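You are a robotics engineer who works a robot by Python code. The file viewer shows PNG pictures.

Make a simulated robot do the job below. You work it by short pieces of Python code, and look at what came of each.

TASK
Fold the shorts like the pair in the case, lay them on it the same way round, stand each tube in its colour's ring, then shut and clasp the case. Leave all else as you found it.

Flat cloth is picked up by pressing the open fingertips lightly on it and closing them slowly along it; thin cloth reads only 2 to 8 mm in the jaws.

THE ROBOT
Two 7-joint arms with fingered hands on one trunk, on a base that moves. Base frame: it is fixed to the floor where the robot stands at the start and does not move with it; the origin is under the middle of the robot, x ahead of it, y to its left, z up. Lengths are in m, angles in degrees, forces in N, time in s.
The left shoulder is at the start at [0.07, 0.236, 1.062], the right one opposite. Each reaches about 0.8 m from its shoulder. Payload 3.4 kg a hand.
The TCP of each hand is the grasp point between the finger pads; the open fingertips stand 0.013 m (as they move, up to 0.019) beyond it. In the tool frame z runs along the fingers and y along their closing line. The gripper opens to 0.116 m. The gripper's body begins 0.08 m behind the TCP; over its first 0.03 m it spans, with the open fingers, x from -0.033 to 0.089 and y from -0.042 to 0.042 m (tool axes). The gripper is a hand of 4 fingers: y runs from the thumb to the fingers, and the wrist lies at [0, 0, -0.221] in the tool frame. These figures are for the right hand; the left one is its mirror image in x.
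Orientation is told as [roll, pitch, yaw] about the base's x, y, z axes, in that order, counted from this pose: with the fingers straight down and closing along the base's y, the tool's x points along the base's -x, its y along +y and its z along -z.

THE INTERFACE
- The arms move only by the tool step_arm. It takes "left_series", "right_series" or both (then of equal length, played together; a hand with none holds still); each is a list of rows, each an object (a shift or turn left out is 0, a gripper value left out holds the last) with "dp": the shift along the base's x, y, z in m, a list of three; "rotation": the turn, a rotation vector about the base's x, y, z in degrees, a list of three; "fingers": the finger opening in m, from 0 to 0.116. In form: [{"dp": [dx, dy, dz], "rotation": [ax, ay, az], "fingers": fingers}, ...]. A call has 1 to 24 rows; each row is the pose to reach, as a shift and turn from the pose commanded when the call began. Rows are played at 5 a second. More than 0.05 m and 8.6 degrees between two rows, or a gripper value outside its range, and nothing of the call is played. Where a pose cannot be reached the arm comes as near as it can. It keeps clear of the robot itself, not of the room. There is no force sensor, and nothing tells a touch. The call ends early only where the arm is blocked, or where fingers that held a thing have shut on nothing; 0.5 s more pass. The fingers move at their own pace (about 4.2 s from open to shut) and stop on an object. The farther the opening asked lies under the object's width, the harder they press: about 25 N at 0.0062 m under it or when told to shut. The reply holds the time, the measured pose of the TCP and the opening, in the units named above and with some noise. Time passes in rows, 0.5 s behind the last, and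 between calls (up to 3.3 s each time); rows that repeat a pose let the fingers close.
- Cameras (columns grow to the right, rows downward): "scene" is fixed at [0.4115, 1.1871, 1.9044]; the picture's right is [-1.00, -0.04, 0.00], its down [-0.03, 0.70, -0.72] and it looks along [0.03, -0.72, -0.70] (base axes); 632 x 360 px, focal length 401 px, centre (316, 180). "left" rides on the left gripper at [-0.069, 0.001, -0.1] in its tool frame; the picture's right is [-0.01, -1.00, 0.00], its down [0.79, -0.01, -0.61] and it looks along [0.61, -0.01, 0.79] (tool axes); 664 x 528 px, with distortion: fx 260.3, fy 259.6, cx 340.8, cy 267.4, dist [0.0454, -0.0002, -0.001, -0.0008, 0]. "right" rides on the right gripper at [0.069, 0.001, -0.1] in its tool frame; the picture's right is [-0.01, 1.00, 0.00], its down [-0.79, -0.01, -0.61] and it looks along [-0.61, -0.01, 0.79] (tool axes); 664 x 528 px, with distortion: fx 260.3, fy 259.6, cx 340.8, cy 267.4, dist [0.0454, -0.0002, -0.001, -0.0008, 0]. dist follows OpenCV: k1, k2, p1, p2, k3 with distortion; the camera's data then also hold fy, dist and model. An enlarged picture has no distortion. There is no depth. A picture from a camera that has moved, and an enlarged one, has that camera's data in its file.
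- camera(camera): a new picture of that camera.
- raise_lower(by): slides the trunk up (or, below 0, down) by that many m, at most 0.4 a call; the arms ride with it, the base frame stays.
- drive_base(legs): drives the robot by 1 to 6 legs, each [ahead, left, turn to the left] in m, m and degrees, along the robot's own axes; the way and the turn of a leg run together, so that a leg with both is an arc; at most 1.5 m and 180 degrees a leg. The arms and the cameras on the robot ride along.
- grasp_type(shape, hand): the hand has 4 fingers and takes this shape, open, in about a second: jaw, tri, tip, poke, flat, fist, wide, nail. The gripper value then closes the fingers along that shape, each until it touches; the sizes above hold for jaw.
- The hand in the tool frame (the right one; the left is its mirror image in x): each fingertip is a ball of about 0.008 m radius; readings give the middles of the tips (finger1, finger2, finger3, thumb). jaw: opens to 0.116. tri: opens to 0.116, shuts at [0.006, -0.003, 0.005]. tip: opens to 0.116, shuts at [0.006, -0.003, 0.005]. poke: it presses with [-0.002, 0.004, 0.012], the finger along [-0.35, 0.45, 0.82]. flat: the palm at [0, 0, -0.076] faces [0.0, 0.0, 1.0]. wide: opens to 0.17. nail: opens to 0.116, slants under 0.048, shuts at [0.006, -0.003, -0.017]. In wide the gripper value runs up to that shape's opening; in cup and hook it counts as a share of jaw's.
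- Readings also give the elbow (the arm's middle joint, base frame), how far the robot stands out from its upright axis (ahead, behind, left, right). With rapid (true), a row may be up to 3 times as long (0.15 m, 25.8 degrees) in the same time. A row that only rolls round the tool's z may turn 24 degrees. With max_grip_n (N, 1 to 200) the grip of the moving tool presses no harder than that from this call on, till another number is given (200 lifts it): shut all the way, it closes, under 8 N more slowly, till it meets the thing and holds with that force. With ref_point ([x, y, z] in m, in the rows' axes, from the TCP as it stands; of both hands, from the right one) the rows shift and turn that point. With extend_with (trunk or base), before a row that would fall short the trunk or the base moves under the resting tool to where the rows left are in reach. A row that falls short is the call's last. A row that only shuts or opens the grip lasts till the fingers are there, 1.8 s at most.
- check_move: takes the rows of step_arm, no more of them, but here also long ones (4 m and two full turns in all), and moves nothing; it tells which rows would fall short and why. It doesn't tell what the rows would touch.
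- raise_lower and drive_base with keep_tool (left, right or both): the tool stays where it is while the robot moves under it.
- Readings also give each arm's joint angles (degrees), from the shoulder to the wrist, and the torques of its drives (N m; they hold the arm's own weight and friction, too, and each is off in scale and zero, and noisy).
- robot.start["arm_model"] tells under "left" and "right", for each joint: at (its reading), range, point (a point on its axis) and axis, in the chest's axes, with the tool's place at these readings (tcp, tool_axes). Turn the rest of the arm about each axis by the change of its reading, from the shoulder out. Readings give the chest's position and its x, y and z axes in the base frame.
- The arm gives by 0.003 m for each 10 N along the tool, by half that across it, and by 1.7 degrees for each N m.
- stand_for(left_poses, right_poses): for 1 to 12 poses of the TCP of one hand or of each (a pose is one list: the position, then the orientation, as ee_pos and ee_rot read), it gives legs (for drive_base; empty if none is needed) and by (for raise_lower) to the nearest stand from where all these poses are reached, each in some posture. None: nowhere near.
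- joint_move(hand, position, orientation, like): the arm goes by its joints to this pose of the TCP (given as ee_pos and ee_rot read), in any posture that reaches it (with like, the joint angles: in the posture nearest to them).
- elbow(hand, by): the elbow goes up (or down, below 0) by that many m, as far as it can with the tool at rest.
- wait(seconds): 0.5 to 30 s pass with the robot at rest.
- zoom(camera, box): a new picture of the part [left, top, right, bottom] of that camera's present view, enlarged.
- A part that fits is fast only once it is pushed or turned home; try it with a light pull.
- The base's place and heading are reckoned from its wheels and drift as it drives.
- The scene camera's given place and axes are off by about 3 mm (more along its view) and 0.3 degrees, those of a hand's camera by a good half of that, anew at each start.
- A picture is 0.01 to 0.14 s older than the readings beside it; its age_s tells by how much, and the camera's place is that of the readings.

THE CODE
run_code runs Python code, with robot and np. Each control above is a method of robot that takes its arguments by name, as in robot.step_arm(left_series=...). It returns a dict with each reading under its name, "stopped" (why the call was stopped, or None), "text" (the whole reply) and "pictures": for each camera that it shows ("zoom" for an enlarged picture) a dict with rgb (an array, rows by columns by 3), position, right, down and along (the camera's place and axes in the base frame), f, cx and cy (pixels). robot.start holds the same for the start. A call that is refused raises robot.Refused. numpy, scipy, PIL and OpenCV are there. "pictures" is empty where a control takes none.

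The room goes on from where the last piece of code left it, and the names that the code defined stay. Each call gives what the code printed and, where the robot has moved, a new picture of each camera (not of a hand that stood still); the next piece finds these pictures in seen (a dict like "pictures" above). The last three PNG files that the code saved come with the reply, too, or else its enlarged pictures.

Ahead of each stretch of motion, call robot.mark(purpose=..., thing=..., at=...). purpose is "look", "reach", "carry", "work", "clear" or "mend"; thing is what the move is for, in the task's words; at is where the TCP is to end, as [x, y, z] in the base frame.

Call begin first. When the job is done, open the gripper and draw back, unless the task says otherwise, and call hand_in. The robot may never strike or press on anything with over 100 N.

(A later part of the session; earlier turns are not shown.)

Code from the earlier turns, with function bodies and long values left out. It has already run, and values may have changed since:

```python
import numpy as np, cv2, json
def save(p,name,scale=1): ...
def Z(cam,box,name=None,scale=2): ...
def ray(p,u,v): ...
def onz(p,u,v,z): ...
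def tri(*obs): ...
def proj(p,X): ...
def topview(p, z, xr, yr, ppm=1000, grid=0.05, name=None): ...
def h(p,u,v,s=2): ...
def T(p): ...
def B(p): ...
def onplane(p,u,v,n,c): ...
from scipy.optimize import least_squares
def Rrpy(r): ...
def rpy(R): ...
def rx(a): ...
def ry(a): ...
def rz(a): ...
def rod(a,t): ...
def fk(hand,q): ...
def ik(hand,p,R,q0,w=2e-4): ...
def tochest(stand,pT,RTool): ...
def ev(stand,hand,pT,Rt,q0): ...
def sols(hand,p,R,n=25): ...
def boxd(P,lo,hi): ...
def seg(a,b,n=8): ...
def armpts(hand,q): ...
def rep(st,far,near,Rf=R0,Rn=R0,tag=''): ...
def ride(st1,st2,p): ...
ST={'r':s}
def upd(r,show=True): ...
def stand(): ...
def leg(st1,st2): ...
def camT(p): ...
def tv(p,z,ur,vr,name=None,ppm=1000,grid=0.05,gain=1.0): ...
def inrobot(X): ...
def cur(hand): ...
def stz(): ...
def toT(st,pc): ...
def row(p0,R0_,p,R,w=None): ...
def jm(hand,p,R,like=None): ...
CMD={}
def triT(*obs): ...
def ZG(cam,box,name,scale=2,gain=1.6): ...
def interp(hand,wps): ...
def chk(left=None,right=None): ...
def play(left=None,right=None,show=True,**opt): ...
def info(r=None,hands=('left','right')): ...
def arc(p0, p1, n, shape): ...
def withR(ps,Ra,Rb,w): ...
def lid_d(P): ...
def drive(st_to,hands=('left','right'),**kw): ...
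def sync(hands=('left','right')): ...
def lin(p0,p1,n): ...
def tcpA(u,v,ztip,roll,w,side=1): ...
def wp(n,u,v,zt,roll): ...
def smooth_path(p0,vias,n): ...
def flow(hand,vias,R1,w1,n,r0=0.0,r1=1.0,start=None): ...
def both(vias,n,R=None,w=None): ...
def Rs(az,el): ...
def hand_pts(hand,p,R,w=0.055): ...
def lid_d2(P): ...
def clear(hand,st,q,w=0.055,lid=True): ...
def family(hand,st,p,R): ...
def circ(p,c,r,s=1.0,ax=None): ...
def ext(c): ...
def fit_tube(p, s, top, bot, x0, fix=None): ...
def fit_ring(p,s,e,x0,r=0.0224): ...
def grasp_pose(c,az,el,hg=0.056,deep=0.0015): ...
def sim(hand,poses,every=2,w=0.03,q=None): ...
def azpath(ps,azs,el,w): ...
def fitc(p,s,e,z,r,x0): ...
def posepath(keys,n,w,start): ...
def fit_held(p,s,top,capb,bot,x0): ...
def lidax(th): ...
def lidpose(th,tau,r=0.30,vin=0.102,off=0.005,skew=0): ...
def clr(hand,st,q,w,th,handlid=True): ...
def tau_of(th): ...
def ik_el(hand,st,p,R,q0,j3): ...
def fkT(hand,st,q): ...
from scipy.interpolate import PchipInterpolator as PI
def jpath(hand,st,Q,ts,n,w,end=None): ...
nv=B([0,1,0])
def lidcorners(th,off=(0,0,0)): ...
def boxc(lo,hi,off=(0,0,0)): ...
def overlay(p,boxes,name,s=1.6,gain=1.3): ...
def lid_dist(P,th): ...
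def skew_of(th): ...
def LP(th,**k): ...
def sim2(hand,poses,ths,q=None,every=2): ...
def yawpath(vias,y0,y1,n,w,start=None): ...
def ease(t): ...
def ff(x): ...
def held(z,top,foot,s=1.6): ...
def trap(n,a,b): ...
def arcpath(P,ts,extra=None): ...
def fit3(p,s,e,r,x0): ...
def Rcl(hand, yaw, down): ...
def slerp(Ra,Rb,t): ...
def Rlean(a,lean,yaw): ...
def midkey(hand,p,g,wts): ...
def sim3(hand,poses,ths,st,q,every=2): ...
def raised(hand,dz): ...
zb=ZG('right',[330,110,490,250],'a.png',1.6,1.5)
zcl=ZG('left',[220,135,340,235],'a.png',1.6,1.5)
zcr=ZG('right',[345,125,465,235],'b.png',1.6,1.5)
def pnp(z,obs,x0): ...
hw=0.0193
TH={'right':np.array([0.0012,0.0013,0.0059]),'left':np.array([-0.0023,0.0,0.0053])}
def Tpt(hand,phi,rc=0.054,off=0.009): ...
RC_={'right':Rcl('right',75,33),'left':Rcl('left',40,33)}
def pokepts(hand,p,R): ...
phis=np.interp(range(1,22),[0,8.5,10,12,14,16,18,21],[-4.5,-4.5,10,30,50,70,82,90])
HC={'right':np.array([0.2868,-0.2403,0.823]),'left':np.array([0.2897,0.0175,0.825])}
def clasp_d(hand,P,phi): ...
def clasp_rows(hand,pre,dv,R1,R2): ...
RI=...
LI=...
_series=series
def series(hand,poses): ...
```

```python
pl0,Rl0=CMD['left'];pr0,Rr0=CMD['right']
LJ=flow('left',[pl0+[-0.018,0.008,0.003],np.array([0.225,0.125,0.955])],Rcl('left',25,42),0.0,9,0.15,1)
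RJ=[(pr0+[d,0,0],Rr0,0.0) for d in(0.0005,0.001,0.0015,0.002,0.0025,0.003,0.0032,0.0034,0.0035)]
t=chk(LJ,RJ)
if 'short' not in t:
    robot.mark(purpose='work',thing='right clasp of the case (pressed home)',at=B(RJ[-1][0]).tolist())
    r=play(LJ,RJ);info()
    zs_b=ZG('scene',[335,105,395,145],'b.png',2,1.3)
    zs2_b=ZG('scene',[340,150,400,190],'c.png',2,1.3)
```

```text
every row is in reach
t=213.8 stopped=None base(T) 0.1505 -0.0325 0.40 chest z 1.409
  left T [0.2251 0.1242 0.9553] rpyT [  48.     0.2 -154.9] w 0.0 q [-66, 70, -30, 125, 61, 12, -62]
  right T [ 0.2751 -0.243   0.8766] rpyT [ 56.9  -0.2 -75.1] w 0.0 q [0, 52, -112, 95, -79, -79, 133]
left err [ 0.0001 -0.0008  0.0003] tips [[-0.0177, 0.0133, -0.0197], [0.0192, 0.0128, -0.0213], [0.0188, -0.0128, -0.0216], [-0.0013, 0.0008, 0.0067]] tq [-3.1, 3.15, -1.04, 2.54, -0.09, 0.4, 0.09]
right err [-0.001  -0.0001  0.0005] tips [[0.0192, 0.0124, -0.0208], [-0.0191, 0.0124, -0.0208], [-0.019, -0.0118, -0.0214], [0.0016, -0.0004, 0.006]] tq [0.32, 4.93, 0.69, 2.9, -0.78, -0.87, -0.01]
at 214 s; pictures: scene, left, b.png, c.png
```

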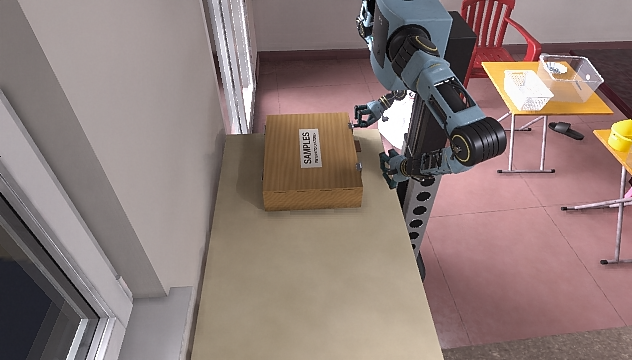

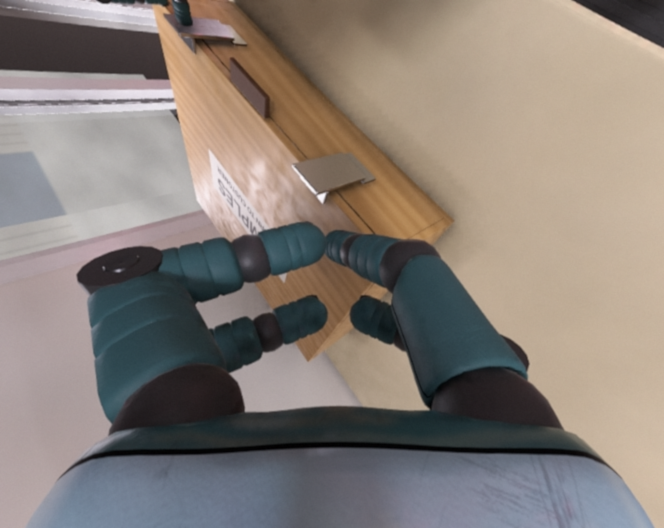

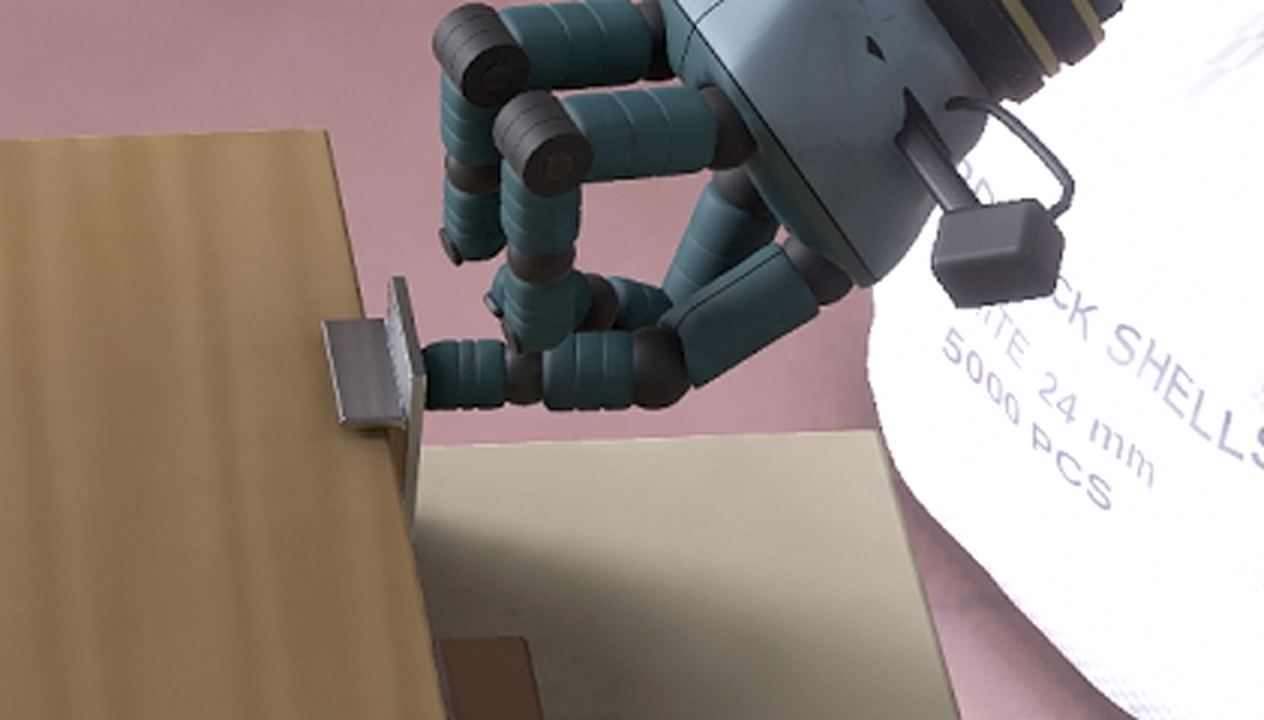

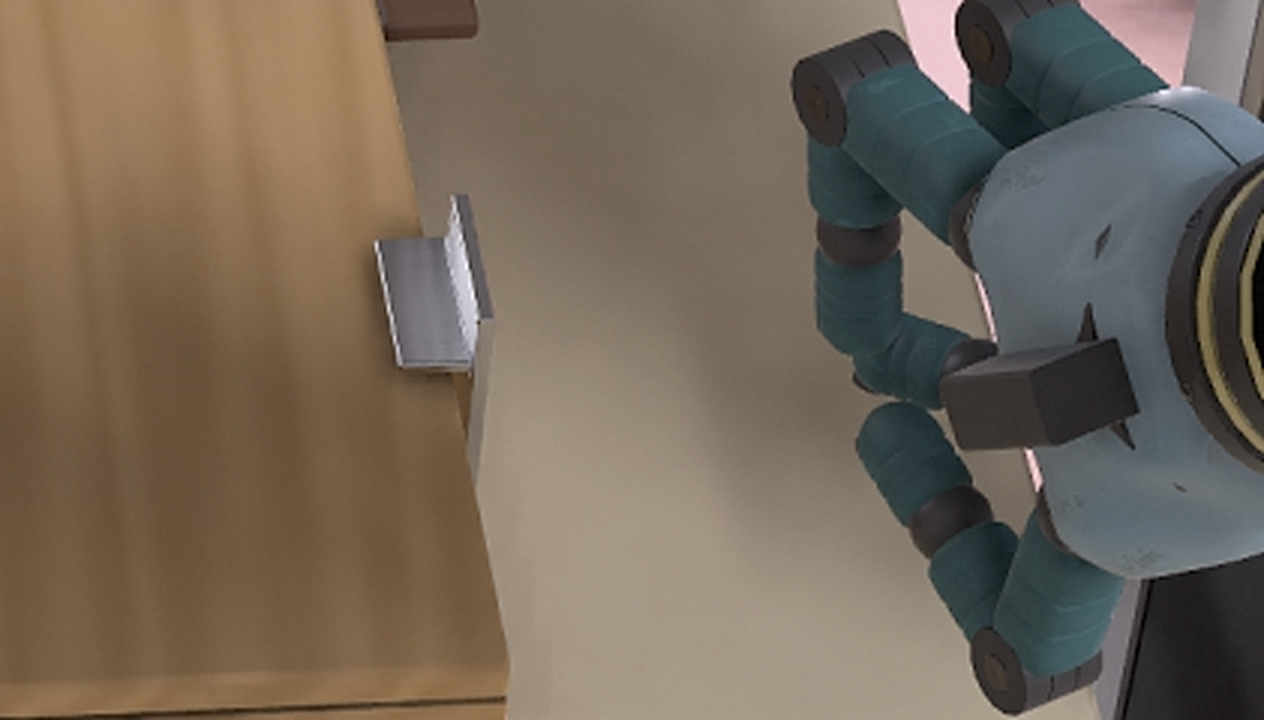

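```python
pr0,Rr0=CMD['right']
RK=flow('right',[pr0+[-0.02,-0.004,0.003],np.array([0.195,-0.315,0.925])],Rcl('right',65,40),0.0,8,0.15,1)
t=chk(None,RK)
if 'short' not in t:
    robot.mark(purpose='clear',thing='clasps of the case',at=B(RK[-1][0]).tolist())
    r=play(None,RK);info()
    z1=ZG('left',[275,130,395,220],'a.png',1.6,1.3)
    z2=ZG('left',[155,0,275,90],'b.png',1.6,1.3)
    z3=ZG('scene',[250,100,400,220],'c.png',2,1.2)
```

```text
every row is in reach
t=216.5 stopped=None base(T) 0.1505 -0.0324 0.40 chest z 1.409
  left T [0.2256 0.1236 0.9554] rpyT [  48.     0.2 -154.9] w 0.0 q [-66, 70, -30, 125, 61, 12, -62]
  right T [ 0.1961 -0.3146  0.9252] rpyT [ 49.9   0.  -65.2] w 0.0 q [-3, 70, -120, 103, -92, -76, 136]
left err [ 0.0006 -0.0014  0.0004] tips [[-0.0177, 0.0133, -0.0197], [0.0192, 0.0128, -0.0213], [0.0188, -0.0128, -0.0216], [-0.0013, 0.0008, 0.0067]] tq [-3.02, 2.59, -0.68, 2.57, -0.05, 0.31, 0.1]
right err [0.0011 0.0004 0.0002] tips [[0.0192, 0.0124, -0.0208], [-0.0191, 0.0124, -0.0208], [-0.019, -0.0118, -0.0214], [0.0008, 0.0004, 0.006]] tq [-3.71, 7.16, -2.43, 1.85, -0.51, -0.49, 0.05]
at 217 s; pictures: scene, right, a.png, b.png, c.png
```

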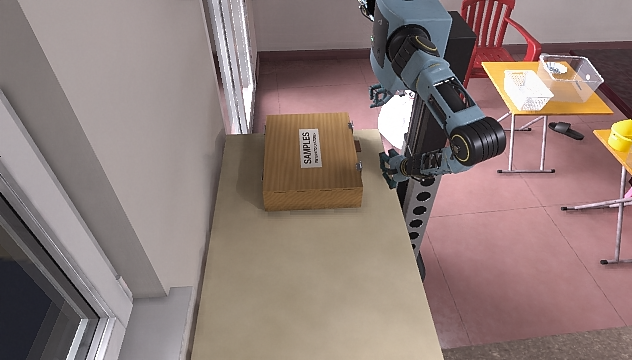

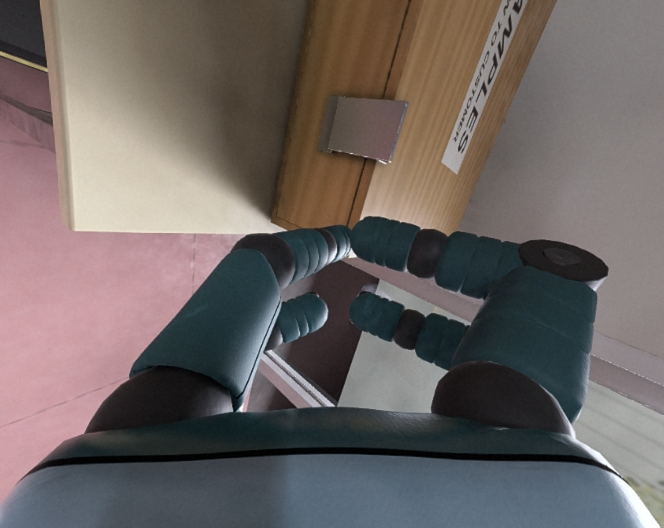

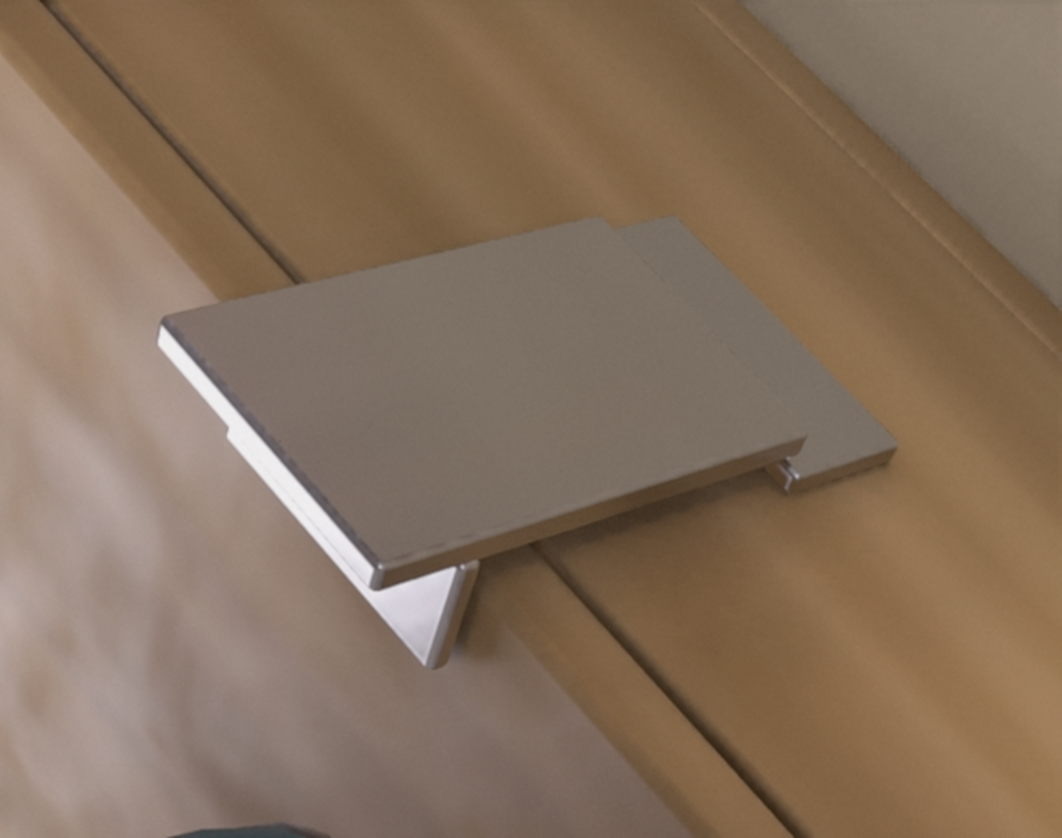

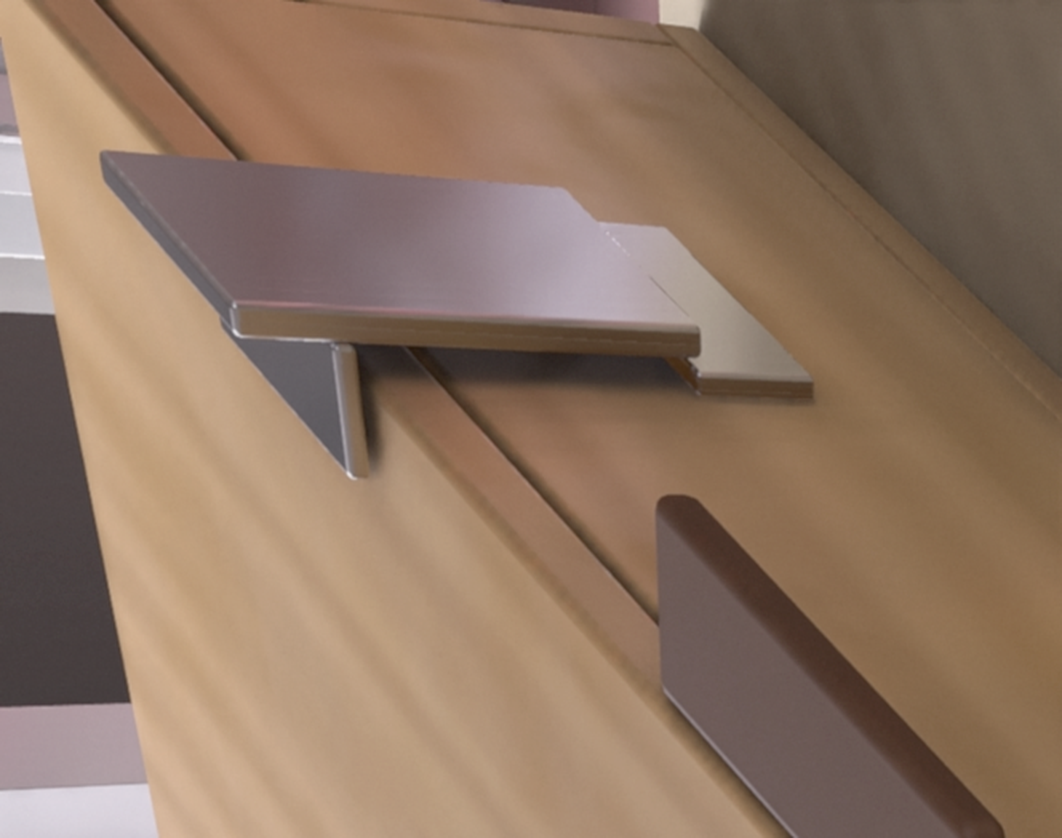

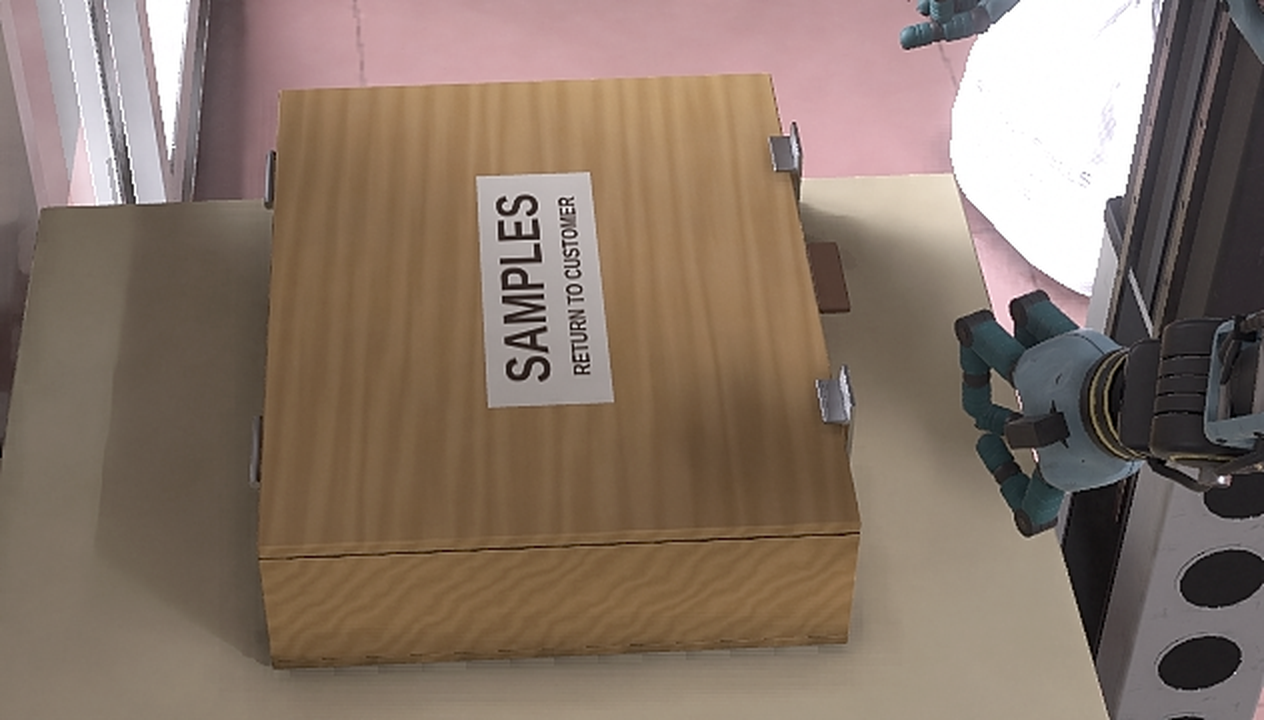

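```python
for nm,z,v,a,b in(('left',z1,0.0375,(383,567),(805,436)),('right',z2,-0.2203,(238,306),(698,326))):
    A=T(onplane(*h(z,*a,1.6),nv,v));Bq=T(onplane(*h(z,*b,1.6),nv,v));print(nm,A.round(4),Bq.round(4),'lean deg %.1f'%np.degrees(np.arctan2(Bq[0]-A[0],A[2]-Bq[2])))
robot.mark(purpose='clear',thing='case',at=B(CMD['right'][0]).tolist())
upd(robot.grasp_type(shape='jaw',hand='right'),False);r=upd(robot.grasp_type(shape='jaw',hand='left'))
z3=ZG('scene',[230,70,430,230],'c.png',2,1.2)
```

```text
left [0.2866 0.0375 0.8887] [0.2869 0.0375 0.8283] lean deg 0.3
right [ 0.2883 -0.2203  0.8889] [ 0.2878 -0.2203  0.8284] lean deg -0.5
t=218.3 stopped=None base(T) 0.1505 -0.0324 0.40 chest z 1.409
  left T [0.2258 0.1237 0.9554] rpyT [  48.     0.2 -154.9] w 0.1133 q [-66, 70, -30, 125, 61, 12, -62]
  right T [ 0.1955 -0.3149  0.9251] rpyT [ 49.9   0.  -65.2] w 0.1158 q [-3, 70, -120, 103, -92, -76, 136]
at 218 s; pictures: scene, right, left, c.png
```

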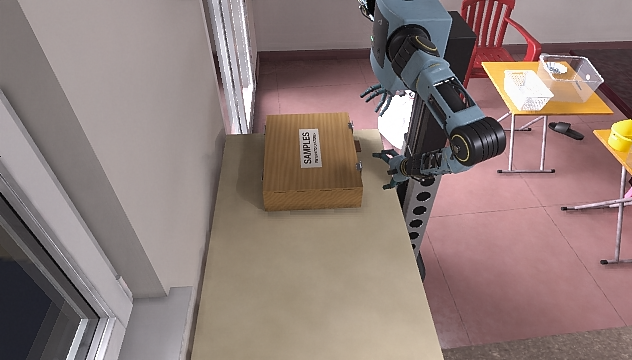

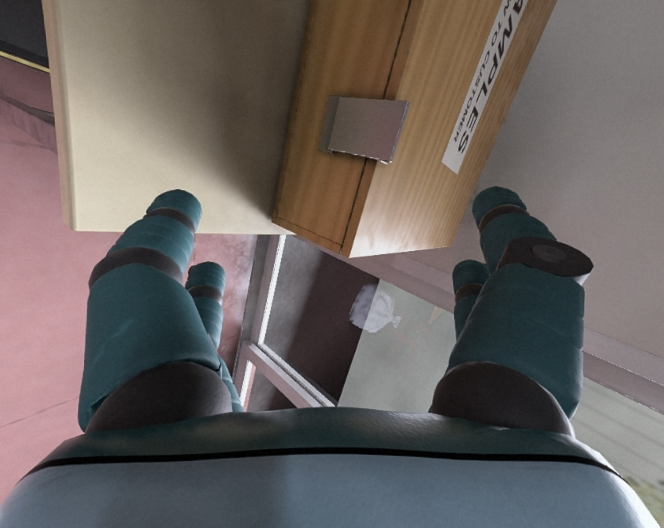

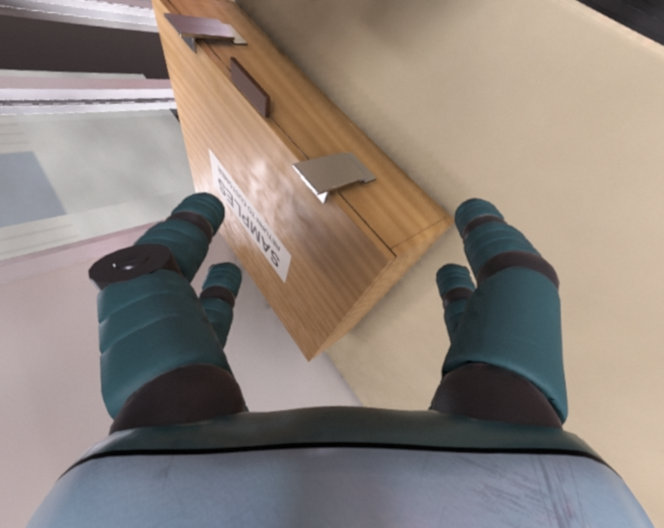

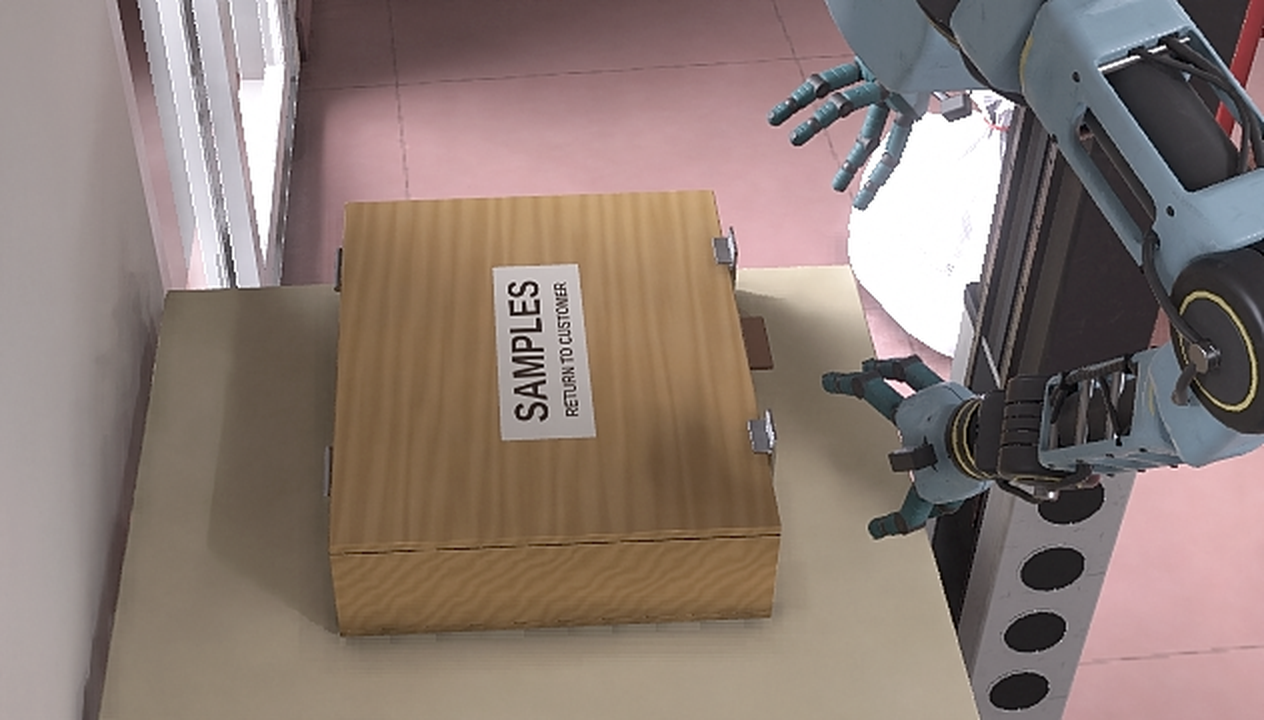

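Request:
hand_in()

```text
Handed in.
```

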